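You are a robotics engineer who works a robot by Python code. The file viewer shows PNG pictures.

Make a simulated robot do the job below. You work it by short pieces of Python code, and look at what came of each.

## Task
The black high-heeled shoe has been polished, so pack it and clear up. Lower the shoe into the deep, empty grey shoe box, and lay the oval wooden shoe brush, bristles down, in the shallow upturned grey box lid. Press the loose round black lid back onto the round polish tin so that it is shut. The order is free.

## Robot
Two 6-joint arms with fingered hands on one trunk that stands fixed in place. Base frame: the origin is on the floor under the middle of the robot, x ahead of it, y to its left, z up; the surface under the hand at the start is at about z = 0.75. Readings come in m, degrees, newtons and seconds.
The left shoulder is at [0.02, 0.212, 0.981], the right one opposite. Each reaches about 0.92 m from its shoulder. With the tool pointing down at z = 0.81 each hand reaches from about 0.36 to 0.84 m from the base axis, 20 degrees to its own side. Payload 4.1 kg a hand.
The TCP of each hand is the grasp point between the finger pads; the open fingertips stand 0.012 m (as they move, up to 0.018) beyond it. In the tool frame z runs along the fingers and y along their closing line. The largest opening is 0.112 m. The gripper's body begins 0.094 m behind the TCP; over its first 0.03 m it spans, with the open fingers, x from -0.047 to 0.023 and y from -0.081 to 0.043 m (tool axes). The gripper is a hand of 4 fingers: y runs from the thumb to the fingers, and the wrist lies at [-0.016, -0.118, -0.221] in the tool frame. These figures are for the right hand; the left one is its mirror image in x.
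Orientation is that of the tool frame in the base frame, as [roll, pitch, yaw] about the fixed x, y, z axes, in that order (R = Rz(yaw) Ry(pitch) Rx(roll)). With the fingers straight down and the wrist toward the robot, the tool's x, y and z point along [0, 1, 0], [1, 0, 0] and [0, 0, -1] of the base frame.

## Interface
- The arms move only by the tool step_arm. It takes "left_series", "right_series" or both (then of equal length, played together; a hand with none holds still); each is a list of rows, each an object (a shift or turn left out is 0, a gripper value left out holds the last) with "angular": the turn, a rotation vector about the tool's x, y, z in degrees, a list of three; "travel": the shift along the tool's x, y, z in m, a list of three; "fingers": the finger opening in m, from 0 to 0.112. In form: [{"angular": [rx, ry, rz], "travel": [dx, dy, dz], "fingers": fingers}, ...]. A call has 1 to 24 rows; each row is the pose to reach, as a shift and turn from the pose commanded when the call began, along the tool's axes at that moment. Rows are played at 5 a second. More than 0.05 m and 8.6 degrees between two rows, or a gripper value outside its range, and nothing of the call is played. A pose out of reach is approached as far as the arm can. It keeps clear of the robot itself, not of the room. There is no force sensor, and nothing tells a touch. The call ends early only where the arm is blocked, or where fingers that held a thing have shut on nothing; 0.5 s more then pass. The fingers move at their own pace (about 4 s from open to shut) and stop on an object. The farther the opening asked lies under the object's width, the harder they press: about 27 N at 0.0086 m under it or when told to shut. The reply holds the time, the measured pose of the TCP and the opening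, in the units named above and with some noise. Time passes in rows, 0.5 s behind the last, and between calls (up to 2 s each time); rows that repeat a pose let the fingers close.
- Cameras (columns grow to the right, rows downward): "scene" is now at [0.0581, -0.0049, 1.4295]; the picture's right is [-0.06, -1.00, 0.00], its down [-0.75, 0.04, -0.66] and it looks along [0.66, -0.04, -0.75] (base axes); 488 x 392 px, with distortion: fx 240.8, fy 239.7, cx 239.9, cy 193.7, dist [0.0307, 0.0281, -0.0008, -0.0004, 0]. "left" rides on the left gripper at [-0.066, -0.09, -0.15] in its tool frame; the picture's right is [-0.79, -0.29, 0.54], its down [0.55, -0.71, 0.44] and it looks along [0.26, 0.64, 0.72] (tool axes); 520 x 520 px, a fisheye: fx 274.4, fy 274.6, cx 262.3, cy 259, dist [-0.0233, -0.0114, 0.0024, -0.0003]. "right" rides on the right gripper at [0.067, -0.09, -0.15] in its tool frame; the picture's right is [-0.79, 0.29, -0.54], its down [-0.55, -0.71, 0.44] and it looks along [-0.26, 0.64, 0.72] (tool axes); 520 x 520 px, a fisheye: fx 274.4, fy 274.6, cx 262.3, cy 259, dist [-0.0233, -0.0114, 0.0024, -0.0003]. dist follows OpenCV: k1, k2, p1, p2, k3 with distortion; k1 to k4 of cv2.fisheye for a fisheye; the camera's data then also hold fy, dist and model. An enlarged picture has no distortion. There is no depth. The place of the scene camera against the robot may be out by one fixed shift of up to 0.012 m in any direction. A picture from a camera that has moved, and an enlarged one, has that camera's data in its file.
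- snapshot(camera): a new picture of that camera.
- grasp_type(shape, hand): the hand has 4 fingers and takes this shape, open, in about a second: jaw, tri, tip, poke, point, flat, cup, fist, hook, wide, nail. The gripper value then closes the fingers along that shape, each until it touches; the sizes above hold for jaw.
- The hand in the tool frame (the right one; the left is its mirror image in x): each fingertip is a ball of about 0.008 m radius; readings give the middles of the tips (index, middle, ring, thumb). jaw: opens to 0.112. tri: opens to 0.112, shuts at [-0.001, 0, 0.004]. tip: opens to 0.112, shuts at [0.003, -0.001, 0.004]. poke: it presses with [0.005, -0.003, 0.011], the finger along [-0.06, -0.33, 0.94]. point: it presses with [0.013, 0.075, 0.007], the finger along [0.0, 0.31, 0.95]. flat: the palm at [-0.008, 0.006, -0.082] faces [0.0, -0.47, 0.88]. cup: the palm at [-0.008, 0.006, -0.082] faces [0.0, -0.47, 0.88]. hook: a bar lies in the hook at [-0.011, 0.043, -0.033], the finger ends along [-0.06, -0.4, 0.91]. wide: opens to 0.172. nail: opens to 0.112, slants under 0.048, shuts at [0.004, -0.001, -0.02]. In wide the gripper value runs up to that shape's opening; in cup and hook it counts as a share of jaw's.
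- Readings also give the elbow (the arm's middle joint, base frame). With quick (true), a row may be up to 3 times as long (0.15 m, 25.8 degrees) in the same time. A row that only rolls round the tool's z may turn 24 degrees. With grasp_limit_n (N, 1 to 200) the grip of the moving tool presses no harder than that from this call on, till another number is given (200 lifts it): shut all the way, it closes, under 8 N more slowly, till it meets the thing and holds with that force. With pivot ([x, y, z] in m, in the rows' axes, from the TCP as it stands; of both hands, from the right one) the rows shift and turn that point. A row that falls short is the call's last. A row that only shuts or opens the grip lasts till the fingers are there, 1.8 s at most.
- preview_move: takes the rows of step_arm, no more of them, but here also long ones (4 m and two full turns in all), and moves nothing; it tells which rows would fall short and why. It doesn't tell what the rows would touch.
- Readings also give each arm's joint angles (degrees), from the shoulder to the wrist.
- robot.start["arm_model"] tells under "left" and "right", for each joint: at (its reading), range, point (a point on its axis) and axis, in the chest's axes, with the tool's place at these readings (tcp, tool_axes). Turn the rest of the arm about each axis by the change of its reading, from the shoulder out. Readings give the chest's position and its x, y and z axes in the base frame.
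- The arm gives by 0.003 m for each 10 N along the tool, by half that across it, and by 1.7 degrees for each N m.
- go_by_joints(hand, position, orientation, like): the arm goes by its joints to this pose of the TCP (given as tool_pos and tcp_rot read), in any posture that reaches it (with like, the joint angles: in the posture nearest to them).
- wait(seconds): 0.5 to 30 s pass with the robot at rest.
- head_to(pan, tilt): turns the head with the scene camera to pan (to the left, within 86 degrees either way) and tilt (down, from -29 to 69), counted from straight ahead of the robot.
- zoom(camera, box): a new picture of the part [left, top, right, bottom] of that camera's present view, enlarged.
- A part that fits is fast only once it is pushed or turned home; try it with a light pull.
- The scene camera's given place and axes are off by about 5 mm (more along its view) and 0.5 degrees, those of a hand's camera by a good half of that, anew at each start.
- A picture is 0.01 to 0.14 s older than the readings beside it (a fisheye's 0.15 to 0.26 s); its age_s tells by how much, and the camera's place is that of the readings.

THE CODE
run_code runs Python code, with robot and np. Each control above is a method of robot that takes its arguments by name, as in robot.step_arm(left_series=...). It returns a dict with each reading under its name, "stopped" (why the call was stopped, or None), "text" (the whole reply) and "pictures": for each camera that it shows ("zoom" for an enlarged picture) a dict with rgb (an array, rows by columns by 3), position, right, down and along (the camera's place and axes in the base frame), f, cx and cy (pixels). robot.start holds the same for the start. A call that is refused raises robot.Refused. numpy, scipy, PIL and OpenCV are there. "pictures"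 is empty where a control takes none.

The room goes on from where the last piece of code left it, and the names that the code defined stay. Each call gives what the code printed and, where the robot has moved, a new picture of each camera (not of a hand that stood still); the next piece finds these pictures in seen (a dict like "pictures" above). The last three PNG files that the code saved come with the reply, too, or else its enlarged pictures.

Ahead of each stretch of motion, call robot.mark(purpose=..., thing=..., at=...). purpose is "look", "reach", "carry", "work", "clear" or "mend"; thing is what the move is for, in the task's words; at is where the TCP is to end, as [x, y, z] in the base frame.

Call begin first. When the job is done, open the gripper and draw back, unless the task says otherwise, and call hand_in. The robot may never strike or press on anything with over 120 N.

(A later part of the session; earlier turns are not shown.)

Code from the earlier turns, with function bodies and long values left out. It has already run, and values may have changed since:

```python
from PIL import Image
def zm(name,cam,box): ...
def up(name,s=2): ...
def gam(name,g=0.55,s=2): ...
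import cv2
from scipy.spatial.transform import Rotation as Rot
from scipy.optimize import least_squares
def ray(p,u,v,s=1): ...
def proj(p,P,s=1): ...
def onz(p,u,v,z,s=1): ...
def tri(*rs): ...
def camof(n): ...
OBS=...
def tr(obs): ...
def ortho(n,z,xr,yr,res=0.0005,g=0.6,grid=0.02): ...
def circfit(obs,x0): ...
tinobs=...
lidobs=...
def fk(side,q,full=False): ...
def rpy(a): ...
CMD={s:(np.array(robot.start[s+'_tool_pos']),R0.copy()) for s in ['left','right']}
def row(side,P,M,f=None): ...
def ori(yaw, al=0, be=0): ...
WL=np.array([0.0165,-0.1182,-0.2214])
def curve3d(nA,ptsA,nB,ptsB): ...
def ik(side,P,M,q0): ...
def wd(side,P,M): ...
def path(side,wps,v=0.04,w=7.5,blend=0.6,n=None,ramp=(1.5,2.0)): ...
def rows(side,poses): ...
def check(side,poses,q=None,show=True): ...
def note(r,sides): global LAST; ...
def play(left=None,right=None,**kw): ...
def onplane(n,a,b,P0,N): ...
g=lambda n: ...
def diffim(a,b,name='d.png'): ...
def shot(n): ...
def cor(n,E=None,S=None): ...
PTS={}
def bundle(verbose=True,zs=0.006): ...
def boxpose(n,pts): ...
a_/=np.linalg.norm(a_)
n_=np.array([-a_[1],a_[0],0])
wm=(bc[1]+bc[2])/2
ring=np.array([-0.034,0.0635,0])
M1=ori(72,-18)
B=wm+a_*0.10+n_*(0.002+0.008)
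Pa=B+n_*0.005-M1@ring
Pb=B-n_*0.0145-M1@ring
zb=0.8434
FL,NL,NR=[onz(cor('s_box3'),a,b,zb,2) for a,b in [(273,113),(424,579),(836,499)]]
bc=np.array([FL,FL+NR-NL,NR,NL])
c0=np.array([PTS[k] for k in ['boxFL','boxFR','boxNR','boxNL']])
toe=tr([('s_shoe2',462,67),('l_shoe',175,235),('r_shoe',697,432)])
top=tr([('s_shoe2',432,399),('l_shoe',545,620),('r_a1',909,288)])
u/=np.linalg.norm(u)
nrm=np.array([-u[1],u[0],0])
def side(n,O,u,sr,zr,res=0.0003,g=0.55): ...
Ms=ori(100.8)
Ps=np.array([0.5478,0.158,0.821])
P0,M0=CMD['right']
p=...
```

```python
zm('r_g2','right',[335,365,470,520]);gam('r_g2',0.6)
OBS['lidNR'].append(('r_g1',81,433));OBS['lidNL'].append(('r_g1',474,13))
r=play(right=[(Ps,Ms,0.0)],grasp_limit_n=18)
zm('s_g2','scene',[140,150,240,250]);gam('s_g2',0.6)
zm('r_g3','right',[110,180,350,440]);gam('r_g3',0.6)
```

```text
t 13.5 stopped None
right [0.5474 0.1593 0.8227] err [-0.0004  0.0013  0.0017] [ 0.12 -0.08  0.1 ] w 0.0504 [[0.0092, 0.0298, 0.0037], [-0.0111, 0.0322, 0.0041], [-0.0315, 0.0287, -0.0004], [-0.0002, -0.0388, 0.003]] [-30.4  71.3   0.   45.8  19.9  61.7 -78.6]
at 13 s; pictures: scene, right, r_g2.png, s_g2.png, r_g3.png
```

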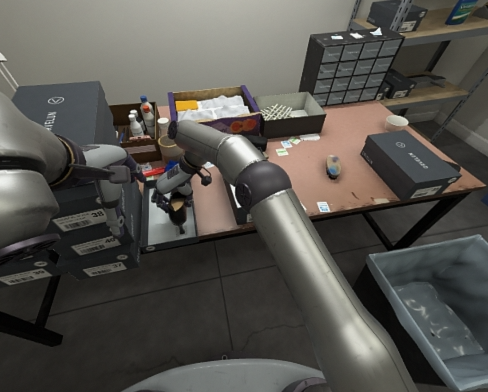

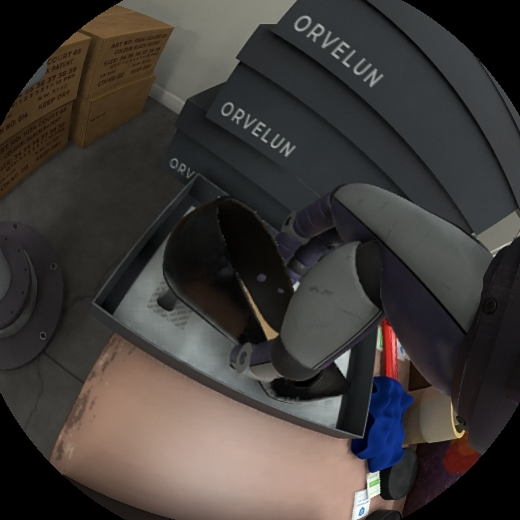

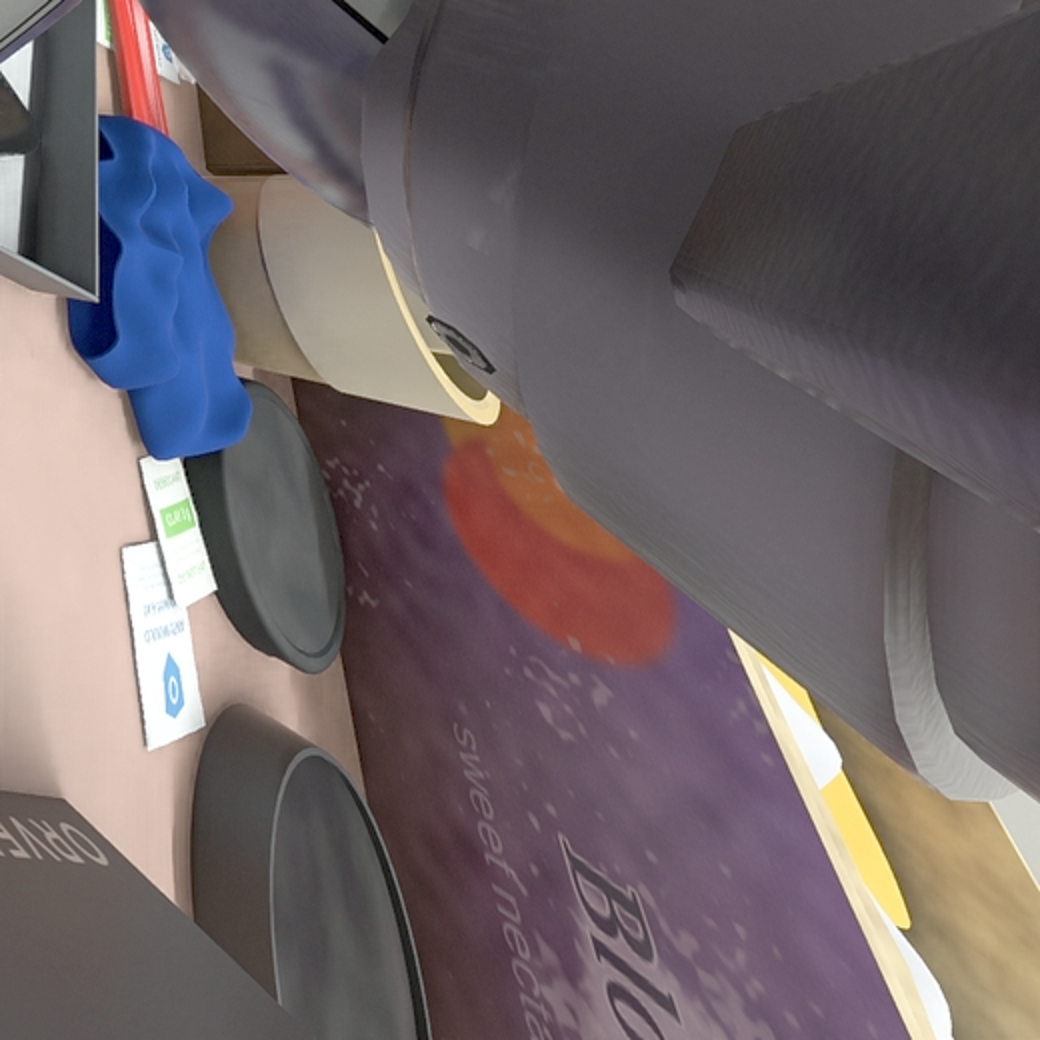

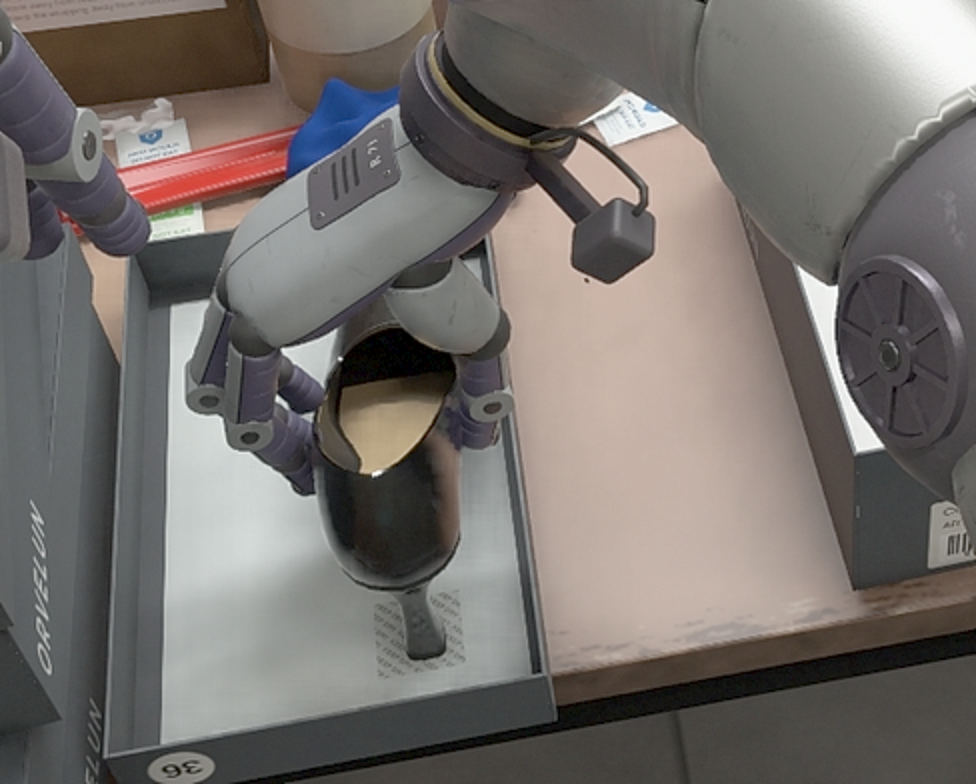

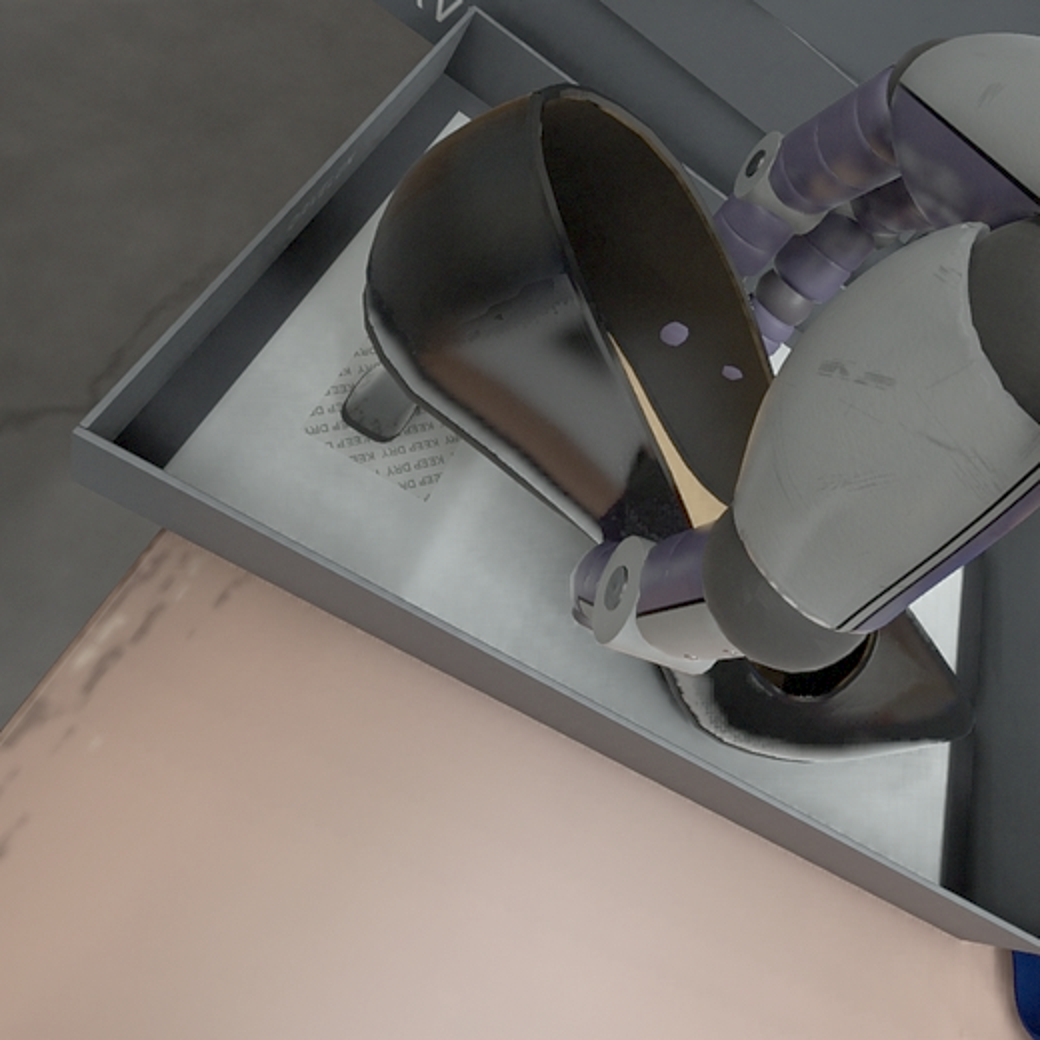

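```python
Pbox=np.array([0.6197,-0.0895,0.8205]); Mbox=ori(101.7)
robot.mark(purpose='carry',thing='black high-heeled shoe',at=Pbox.tolist())
p=path('right',[(Ps+[0,0,0.055],Ms,None,0.022),(Ps+[0.010,-0.04,0.125],ori(101,-2))],v=0.03)
print(len(p),max(wd('right',P,M) for P,M,f in p))
r=play(right=p)
zm('r_g4','right',[110,180,350,440]);diffim('r_g3','r_g4')
```

```text
7 0.6364584717755246
t 15.2 stopped None
right [0.5588 0.1169 0.9479] err [ 0.001  -0.0011  0.0019] [-0.23  0.16 -0.21] w 0.0499 [[0.0092, 0.0298, 0.0037], [-0.0104, 0.033, 0.0043], [-0.0308, 0.0275, 0.0006], [0.0005, -0.0365, 0.0032]] [-30.6  62.7   0.   37.9  17.3  75.9 -73.7]
at 15 s; pictures: scene, right, r_g4.png, d.png
```

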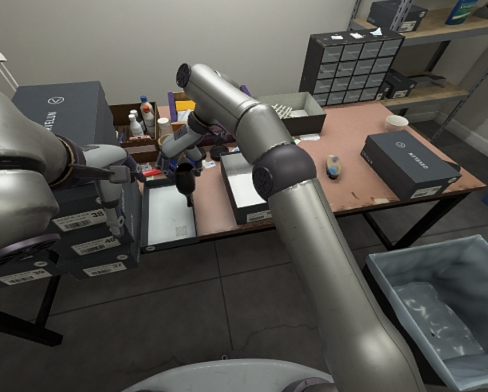

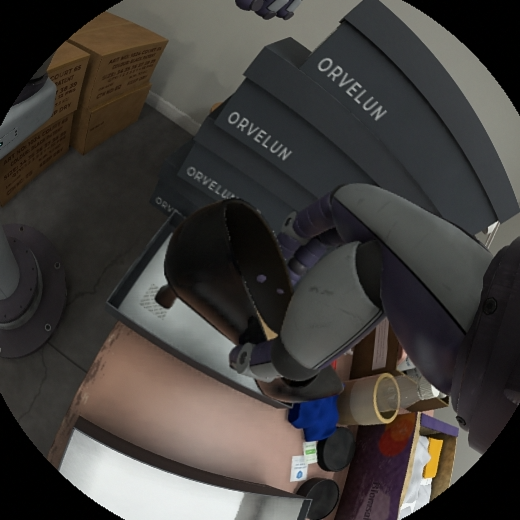

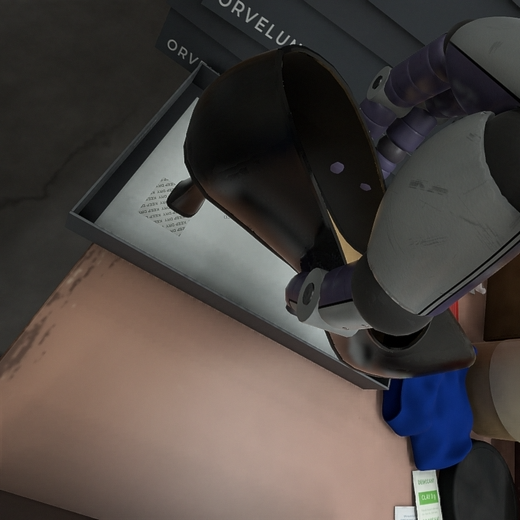

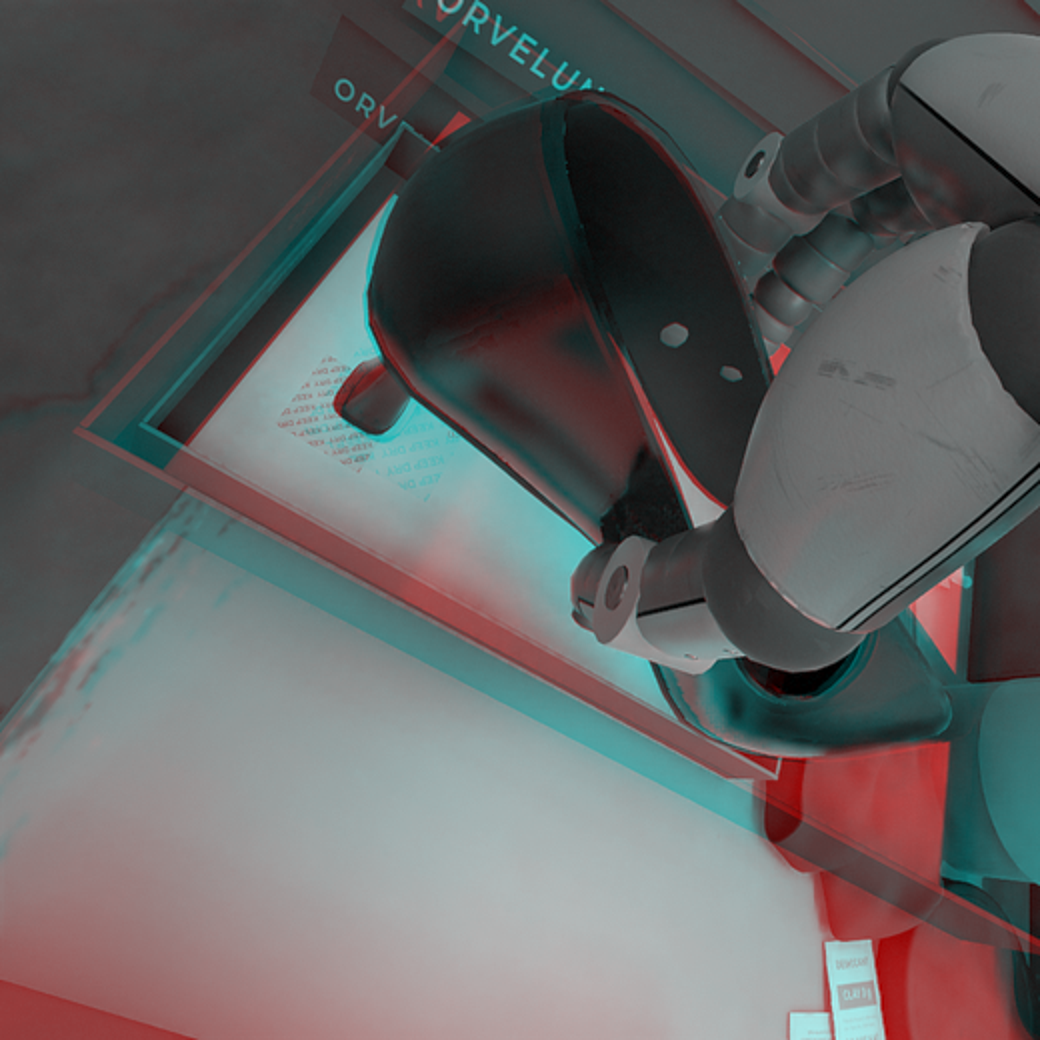

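```python
zm('r_t2','right',[270,385,375,520]);gam('r_t2',0.6)
Mbox=ori(101.7,-1.5)
p=path('right',[(Pbox+[0.001,0.01,0.125],ori(101.7,-4)),(Pbox+[0.001,0,0.085],ori(101.7,-3),None,0.025),(Pbox+[0.001,0,0.02],ori(101.7,-2.5),None,0.025),(Pbox+[0.001,0,0],Mbox,None,0.01)],v=0.036,blend=0.5)
print(len(p),max(wd('right',P,M) for P,M,f in p))
r=play(right=p)
zm('r_g5','right',[110,180,350,440]);gam('r_g5',0.6)
zm('l_g5','left',[300,90,460,250]);gam('l_g5',0.7)
```

```text
14 0.6504612312792458
t 18.4 stopped None
right [ 0.6214 -0.0889  0.8217] err [0.0007 0.0006 0.0012] [-0.11 -0.43 -0.01] w 0.0496 [[0.0092, 0.0298, 0.0037], [-0.0104, 0.033, 0.0043], [-0.0308, 0.0275, 0.0006], [0.0005, -0.0365, 0.0032]] [ -8.1  66.9   0.   38.2  17.4  78.7 -97.1]
at 18 s; pictures: scene, right, r_t2.png, r_g5.png, l_g5.png
```

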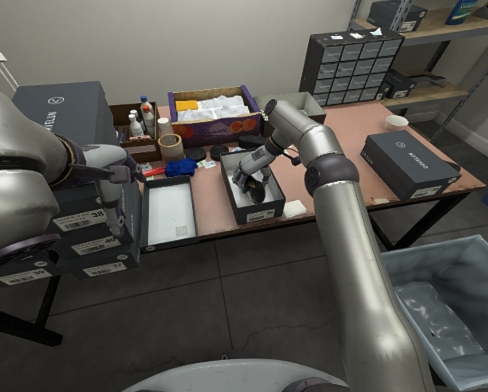

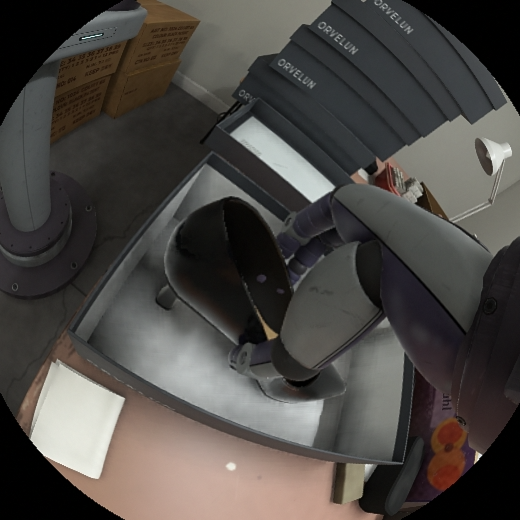

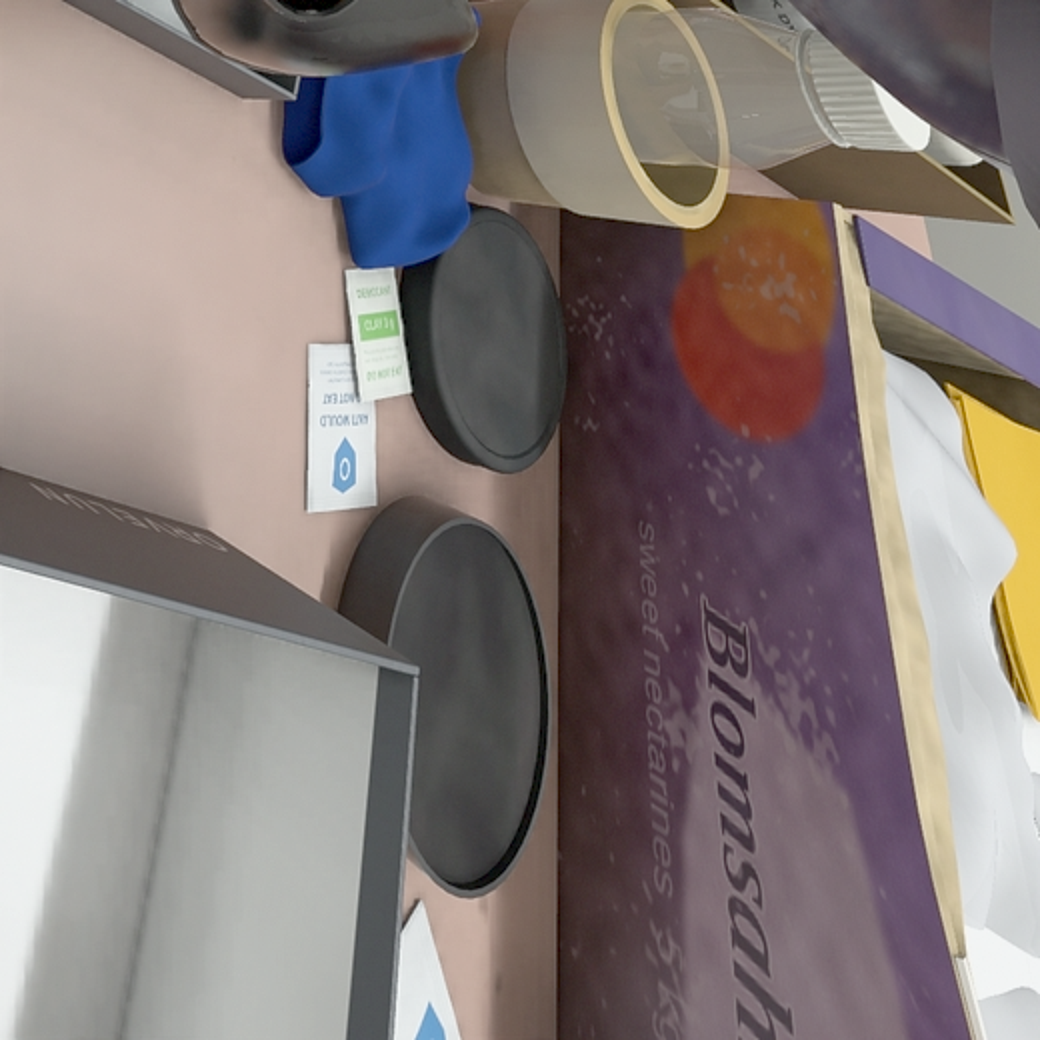

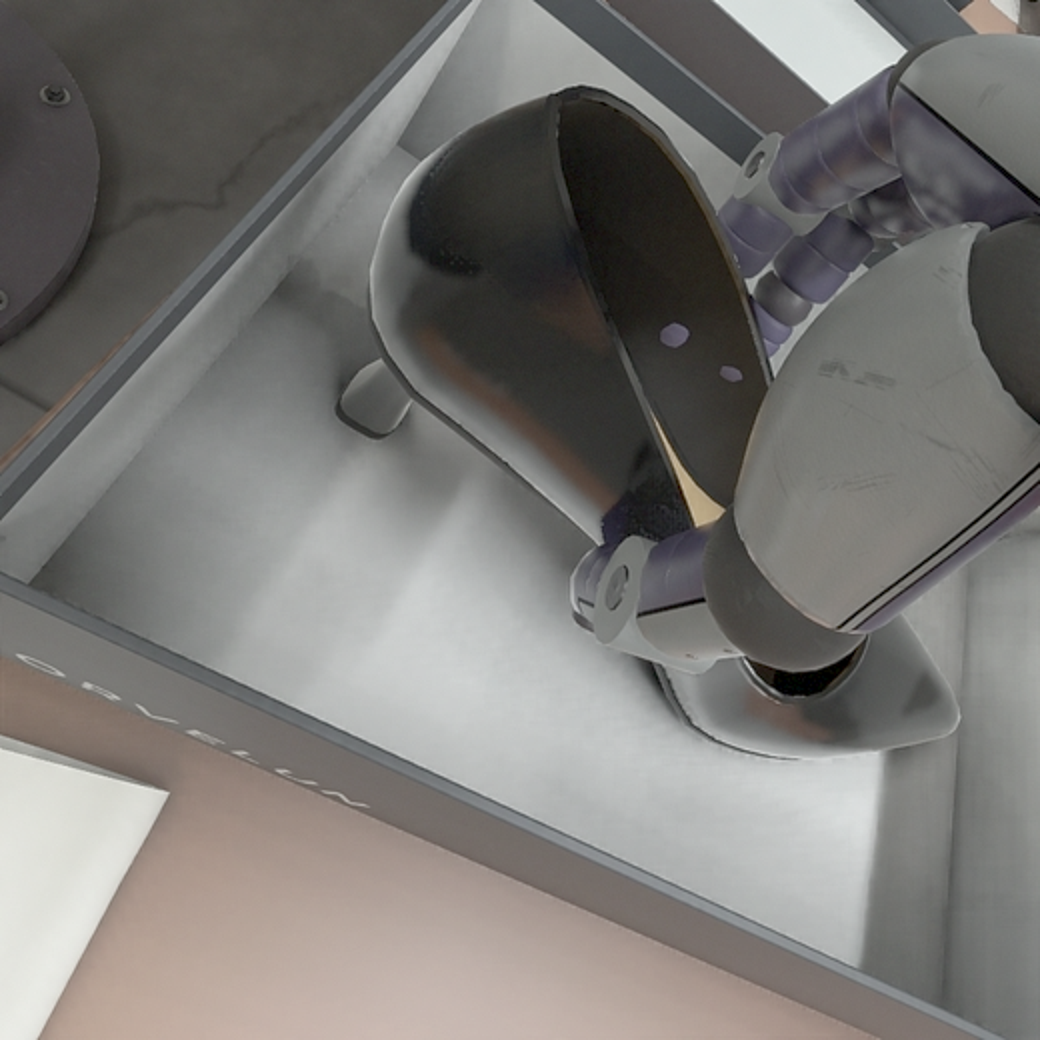

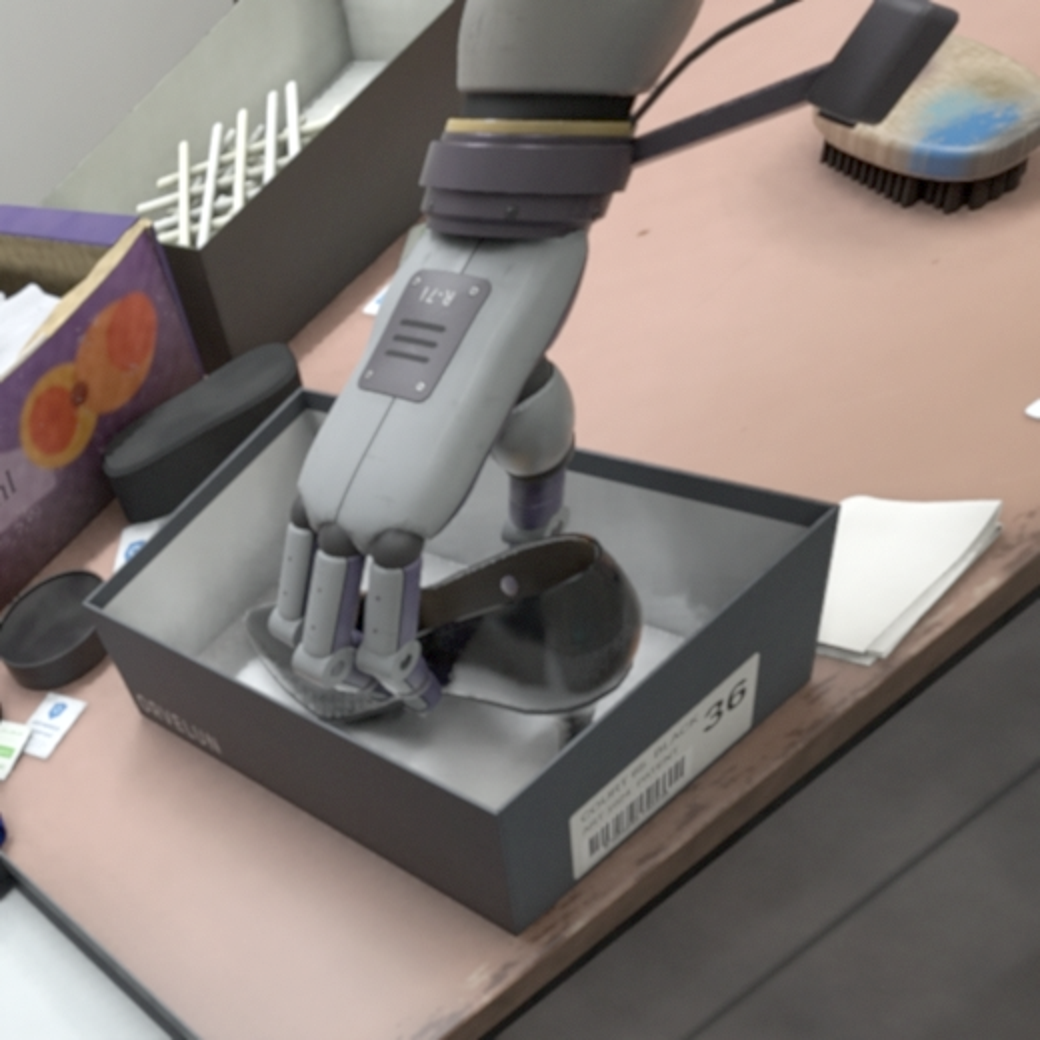

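```python
OBS['sach']+= [('r_g2',139,458),('r_t2',345,269)]
OBS['B']+=[('r_g2',561,839),('r_t2',699,593)]
OBS['lidFR']+=[('r_g2',98,302),('r_t2',296,100)]
OBS['sach2']=[('r_g2',147,750),('r_t2',307,512),('s_box3',241,215),('l_g5',86,703)]
OBS['sach3']=[('r_g2',122,547),('r_t2',309,344),('s_tin2',452,605),('l_tin',660,826)]
OBS['box3FL']=[('r_t2',419,668),('s_box3',273,113),('l_g5',82,602)]
ZT=bundle()
print('brush top',tr([('s_brush2',515,266),('l_brush',377,535)]),tr([('s_brush2',513,474),('l_brush',503,603)]))
Image.fromarray(np.vstack([np.hstack([ortho(n,z,(0.68,0.84),(-0.50,-0.36),0.0003) for n in ['s_brush2','l_brush']]) for z in [0.783,0.768]])).save('o1.png')
```

```text
scene [ 0.0046  0.0026 -0.0004] [ 0.3775  0.3739 -0.5159]
left [-0.0006  0.0001 -0.0017] [-0.0825  0.0407  0.1193]
right [-0.001   0.0038 -0.0047] [ 0.2308 -0.191   0.1225]
table 0.7476469187094368 cost 30.945012585323216
boxFL [0.7781 0.0614 0.8428] [0.0001, 0.0001, 0.0]
boxFR [ 0.8043 -0.0969  0.8434] [0.0001, 0.0002, 0.0003]
boxNL [0.5085 0.0159 0.8424] [0.0001, 0.0001, 0.0002]
boxNR [ 0.5349 -0.142   0.8422] [0.0003, 0.0002, 0.0004]
T_boxNL [0.5082 0.0156 0.749 ] [0.0001, 0.0004, 0.0005]
T_boxNR [ 0.5356 -0.1424  0.7465] [0.0003, 0.0003, 0.0003]
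T_dot [ 0.7022 -0.1872  0.7475] [0.0002, 0.0002, 0.0003]
sach [0.8075 0.1142 0.7492] [0.0002, 0.0003, 0.0002, 0.0004, 0.0003]
B [0.9511 0.0877 0.8108] [0.0002, 0.0001, 0.0004, 0.0005, 0.0004]
lidFR [0.7325 0.1412 0.7825] [0.0002, 0.0001, 0.0001, 0.0002, 0.0003]
lidNR [0.4557 0.0924 0.7832] [0.0002, 0.0003, 0.0011, 0.0006, 0.0003]
T_spot2 [ 0.8577 -0.3592  0.7473] [0.0005, 0.0002, 0.0006]
T_spot3 [ 0.7059 -0.3845  0.747 ] [0.0001, 0.0001]
des [ 0.8783 -0.274   0.7488] [0.0002, 0.0008, 0.0004, 0.0003]
lidNL [0.4266 0.2584 0.7822] [0.0004, 0.0003, 0.0006, 0.0001]
sach2 [0.82   0.043  0.7481] [0.0002, 0.0006, 0.0008, 0.0001]
sach3 [0.799  0.0847 0.7497] [0.0004, 0.0003, 0.0003, 0.0004]
box3FL [0.7831 0.0224 0.8421] [0.0006, 0.0008, 0.0002]
brush top (array([ 0.7925, -0.4428,  0.7785]), [0.0001, 0.0001]) (array([ 0.7274, -0.4204,  0.7832]), [0.0002, 0.0002])
at 18 s; pictures: o1.png
```

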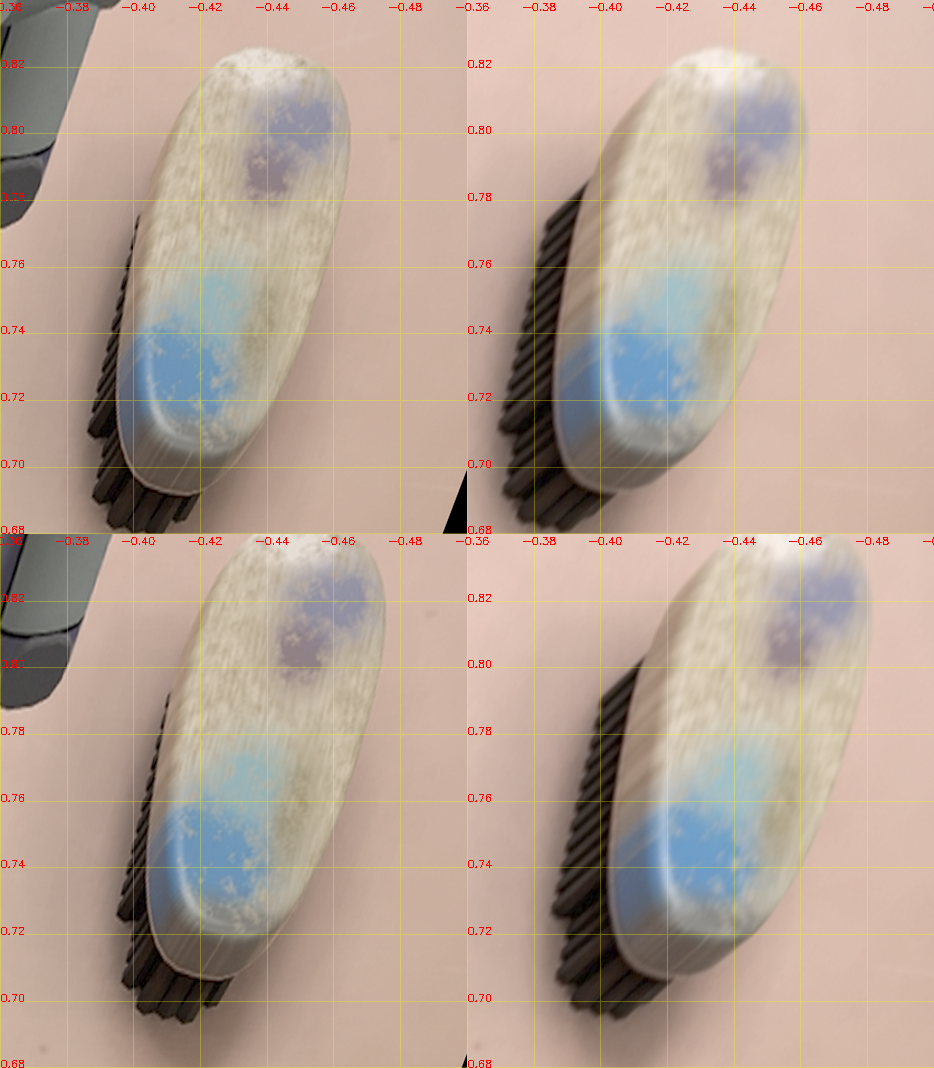

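```python
P0,M0=CMD['right']
Pbr=np.array([0.766,-0.4345,0.775]); Mbr=ori(-13,0,1.5); print(wd('right',Pbr,Mbr))
robot.mark(purpose='clear',thing='black high-heeled shoe',at=(P0+[0,0,0.1]).tolist())
r=play(right=[(P0,M0,0.078)])
Ph=Pbr+[-0.006,0.002,0.085]
robot.mark(purpose='reach',thing='oval wooden shoe brush',at=Ph.tolist())
p=path('right',[(P0+[0.003,0,0.05],ori(101.7,-3),0.086,0.025),(P0+[0.008,-0.008,0.105],ori(99,-5),0.096,0.028),(Ph,ori(-13,0,3),0.112)],w=8)
print(len(p),max(wd('right',P,M) for P,M,f in p))
r=play(right=p)
zm('s_box4','scene',[190,140,300,232]);gam('s_box4',0.7)
zm('r_b1','right',[130,210,330,410]);gam('r_b1',0.7)
```

```text
0.6563979773034123
t 19.8 stopped None
right [ 0.6213 -0.091   0.8187] err [ 0.0006 -0.0015 -0.0018] [0.08 0.12 0.  ] w 0.0776 [[0.0102, 0.0459, 0.0047], [-0.0104, 0.0475, 0.0049], [-0.0327, 0.0477, 0.001], [0.0005, -0.0476, 0.0027]] [ -7.9  67.2   0.   38.   17.5  79.  -97.1]
20 0.6511259446984637
t 24.2 stopped None
right [ 0.7588 -0.4325  0.8596] err [-0.0012  0.     -0.0004] [0.14 0.17 0.1 ] w 0.1073 [[0.0128, 0.0629, 0.0038], [-0.0111, 0.0628, 0.0032], [-0.0337, 0.0632, 0.0004], [-0.0003, -0.0636, 0.0022]] [ 10.   59.3   0.   44.  -29.4  34.9  13.6]
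at 24 s; pictures: scene, right, s_box4.png, r_b1.png
```

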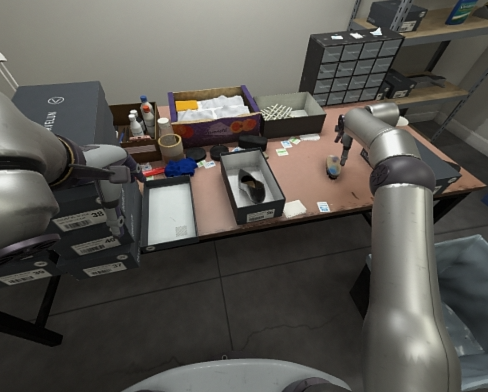

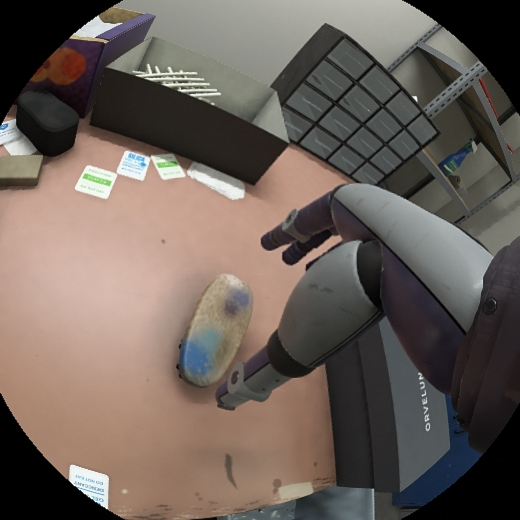

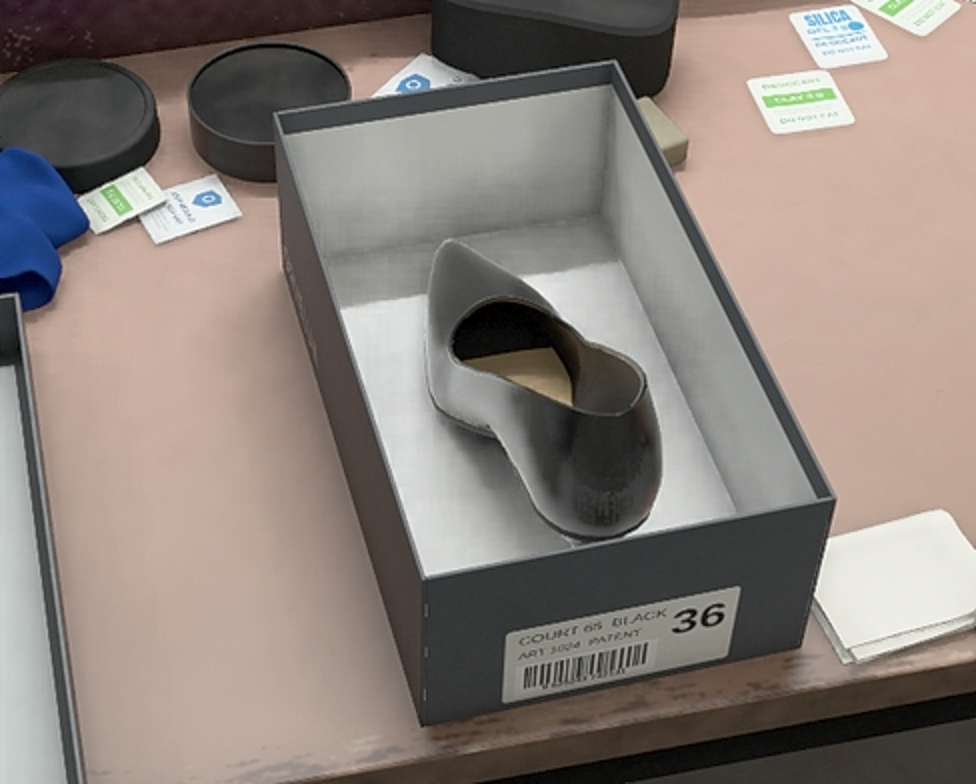

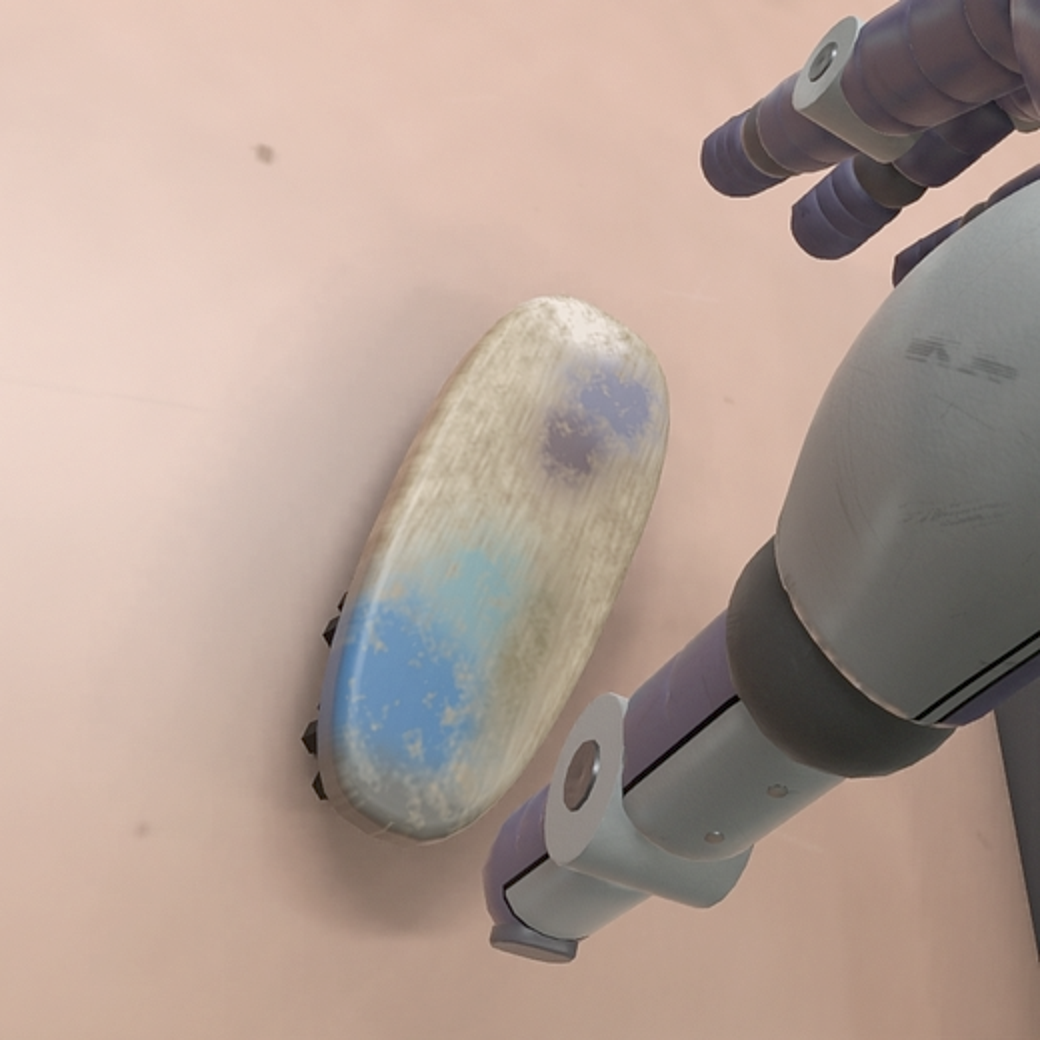

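```python
OBS['T_spot2'].append(('r_b1',263,153));OBS['T_spot3'].append(('r_b1',142,829));OBS['T_spot4']=[('r_b1',729,400),('s_brush2',684,223)]
OBS['brspot']=[('r_b1',433,701),('s_brush2',513,474),('l_brush',503,603)]
ZT=bundle(False,zs=0.003)
print(tr(OBS['brspot']),tr([('r_b1',570,445),('s_brush2',515,263)]))
tinobs+=[('r_t2',[(390,630),(412,555),(455,519),(505,552),(540,635),(550,715),(535,820),(500,880),(470,894),(430,872)]),('r_g2',[(272,880),(282,785),(312,749),(360,798),(405,910),(427,1020),(279,990)]),('s_box4',[(190,100),(205,62),(265,43),(330,58),(350,88),(200,125),(240,141)])]
TIN,e=circfit(tinobs,[0.87,0.02,0.77,0.037]);print('tin',TIN,e)
lidobs+=[('r_t2',[(434,320),(447,250),(487,219),(535,255),(561,350),(552,420),(512,457),(470,435),(442,380)])]
LID,e=circfit(lidobs,[0.86,0.12,0.76,0.035]);print('lid ring',LID,e)
def circz(obs,z):
    P=np.array([onz(cor(n),a,b,z,2)[:2] for n,pts in obs for a,b in pts])
    s=least_squares(lambda x:np.hypot(*(P-x[:2]).T)-x[2],np.r_[P.mean(0),0.04]);return s.x,np.abs(s.fun).max()
print('lid base',[np.hypot(*(onz(cor(n),a,b,ZT,2)[:2]-LID[:2])).round(4) for n,a,b in [('r_tin',598,580),('r_tin',570,627),('r_tin',530,647),('r_tin',280,595),('s_tin2',461,405),('s_tin2',440,458),('s_tin2',320,510),('l_tin',536,700),('l_tin',510,780),('r_t2',402,280),('r_t2',415,400),('r_t2',445,450)]])
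print('tin base',[np.hypot(*(onz(cor(n),a,b,ZT,2)[:2]-TIN[:2])).round(4) for n,a,b in [('r_t2',340,610),('r_t2',365,535),('r_g2',191,850),('r_g2',200,750),('l_tin',630,633),('s_box4',250,181)]])
print('cloth peak',tr([('r_tin',195,430),('s_tin2',195,429),('l_tin',370,818),('r_t2',468,210)]))
print('cloth tip',tr([('r_tin',255,668),('s_tin2',330,575),('l_tin',520,885),('r_t2',360,264)]))
print('cloth c2',tr([('r_tin',108,700),('s_tin2',279,665),('l_tin',545,1010),('r_t2',322,196)]))
Image.fromarray(np.hstack([ortho(n,ZT,(0.70,0.96),(-0.04,0.20),0.0004) for n in ['r_t2','r_box']])).save('o1.png')
Image.fromarray(ortho('r_b1',0.778,(0.68,0.86),(-0.50,-0.36),0.0003,grid=0.01)).save('o2.png')
```

```text
scene [ 0.0038  0.0026 -0.0019] [ 0.4154  0.501  -0.4878]
left [-0.0006 -0.0001 -0.0026] [-0.0063  0.0672  0.1269]
right [-0.0009  0.0039 -0.0064] [ 0.1928 -0.1287  0.1475]
table 0.748650035167627 cost 33.067451695645566
(array([ 0.7293, -0.4238,  0.7824]), [0.0002, 0.0003, 0.0005]) (array([ 0.7904, -0.4435,  0.7821]), [0.0, 0.0])
tin [0.8837 0.0271 0.775  0.0411] 0.002118243969167745
lid ring [0.8815 0.128  0.7673 0.0382] 0.002641856066369408
lid base [np.float64(0.0451), np.float64(0.0431), np.float64(0.0423), np.float64(0.0437), np.float64(0.0434), np.float64(0.0433), np.float64(0.0408), np.float64(0.0425), np.float64(0.0412), np.float64(0.0413), np.float64(0.0415), np.float64(0.0434)]
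tin base [np.float64(0.0381), np.float64(0.0389), np.float64(0.0391), np.float64(0.0406), np.float64(0.0392), np.float64(0.0389)]
cloth peak (array([0.8174, 0.1417, 0.7974]), [0.0047, 0.0042, 0.0087, 0.0044])
cloth tip (array([0.8117, 0.117 , 0.7518]), [0.0001, 0.0006, 0.0007, 0.0013])
cloth c2 (array([0.7831, 0.1295, 0.7464]), [0.0015, 0.0009, 0.0047, 0.0044])
at 24 s; pictures: o1.png, o2.png
```

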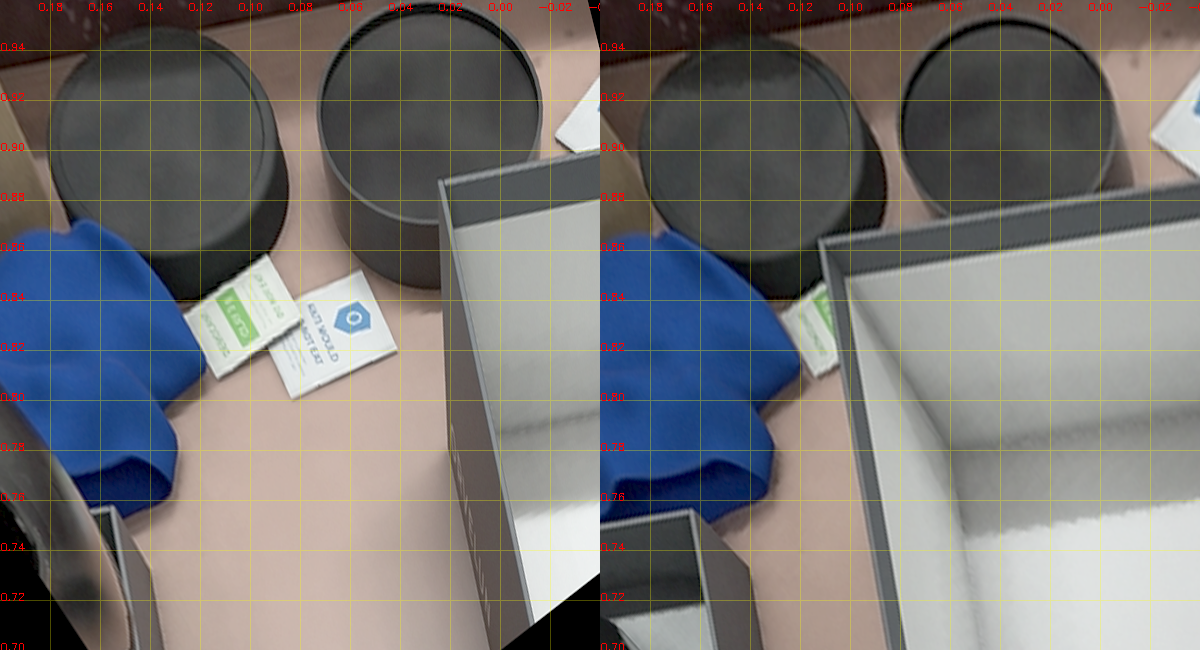

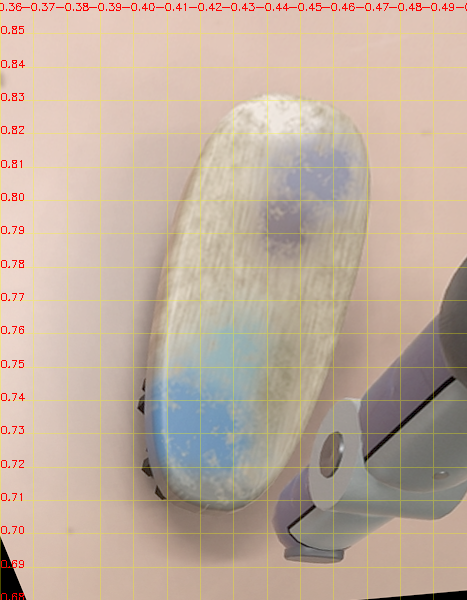

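```python
robot.mark(purpose='reach',thing='round polish tin',at=[0.862,0.036,0.785])
r=robot.grasp_type(shape='poke',hand='left');note(r,['left'])
zm('s_lh','scene',[50,130,170,250]);gam('s_lh',0.7)
zm('l_f0','left',[170,200,370,400]);gam('l_f0',0.7)
ball=np.array(r['left_fingertips'][0]);tips=np.array(r['left_fingertips'])
CL=np.array([-0.066,-0.09,-0.15])
def ori2(yaw,be,roll):
    M=ori(yaw,0,be); ax=-M@WL; return Rot.from_rotvec(ax/np.linalg.norm(ax)*np.radians(-roll)).as_matrix()@M
for yaw,be,roll in [(-12,28,0),(-16,28,0),(-16,28,10),(-16,28,20),(-20,29,10),(-20,29,20)]:
    M=ori2(yaw,be,roll);P=np.array([0.862,0.035,0.781])-M@ball
    q,e=ik('left',P,M,np.array([-6,76,0,51,-129,8,110.]))
    print(yaw,be,roll,'wd %.4f'%wd('left',P,M),q.round(),'cam',P+M@CL,'thumb',P+M@tips[3],'body',P+M@[-0.023,-0.081,-0.124])
```

```text
t 25.8 stopped None
left [0.35   0.1772 1.0826] err [-0.0001  0.      0.0001] [ 0.  -0.   0.1] w 0.0 [[-0.0067, 0.0069, 0.0065], [0.0106, -0.0118, -0.0257], [0.0268, -0.0192, -0.0397], [-0.0122, 0.0001, -0.0407]] [-40.4 -11.5   0.  133.1 -50.6  50.8  64.3]
-12 28 0 wd 0.6460 [  -2.   82.    0.   36. -184.    1.  162.] cam [0.6941 0.0101 0.8737] thumb [0.8333 0.0355 0.8195] body [0.7228 0.0479 0.855 ]
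-16 28 0 wd 0.6489 [  -2.   87.    0.   27. -160.   -6.  135.] cam [0.6928 0.0218 0.8737] thumb [0.8334 0.0375 0.8195] body [0.724  0.0576 0.855 ]
-16 28 10 wd 0.6483 [  -2.   84.    0.   34. -171.   -2.  157.] cam [0.6992 0.019  0.8841] thumb [0.835  0.0401 0.8204] body [0.7258 0.0546 0.8591]
-16 28 20 wd 0.6477 [  -1.   83.    0.   36. -176.   -1.  171.] cam [0.7063 0.0182 0.8945] thumb [0.8364 0.0429 0.8208] body [0.7281 0.0524 0.8634]
-20 29 10 wd 0.6505 [   0.  102.    0.   -6. -162.  -25.  146.] cam [0.6968 0.031  0.8815] thumb [0.8348 0.0422 0.8199] body [0.7263 0.0645 0.8567]
-20 29 20 wd 0.6499 [   1.  102.    0.   -7. -166.  -25.  160.] cam [0.7037 0.0298 0.8919] thumb [0.8364 0.0449 0.8204] body [0.7283 0.0622 0.8611]
at 26 s; pictures: scene, left, s_lh.png, l_f0.png
```

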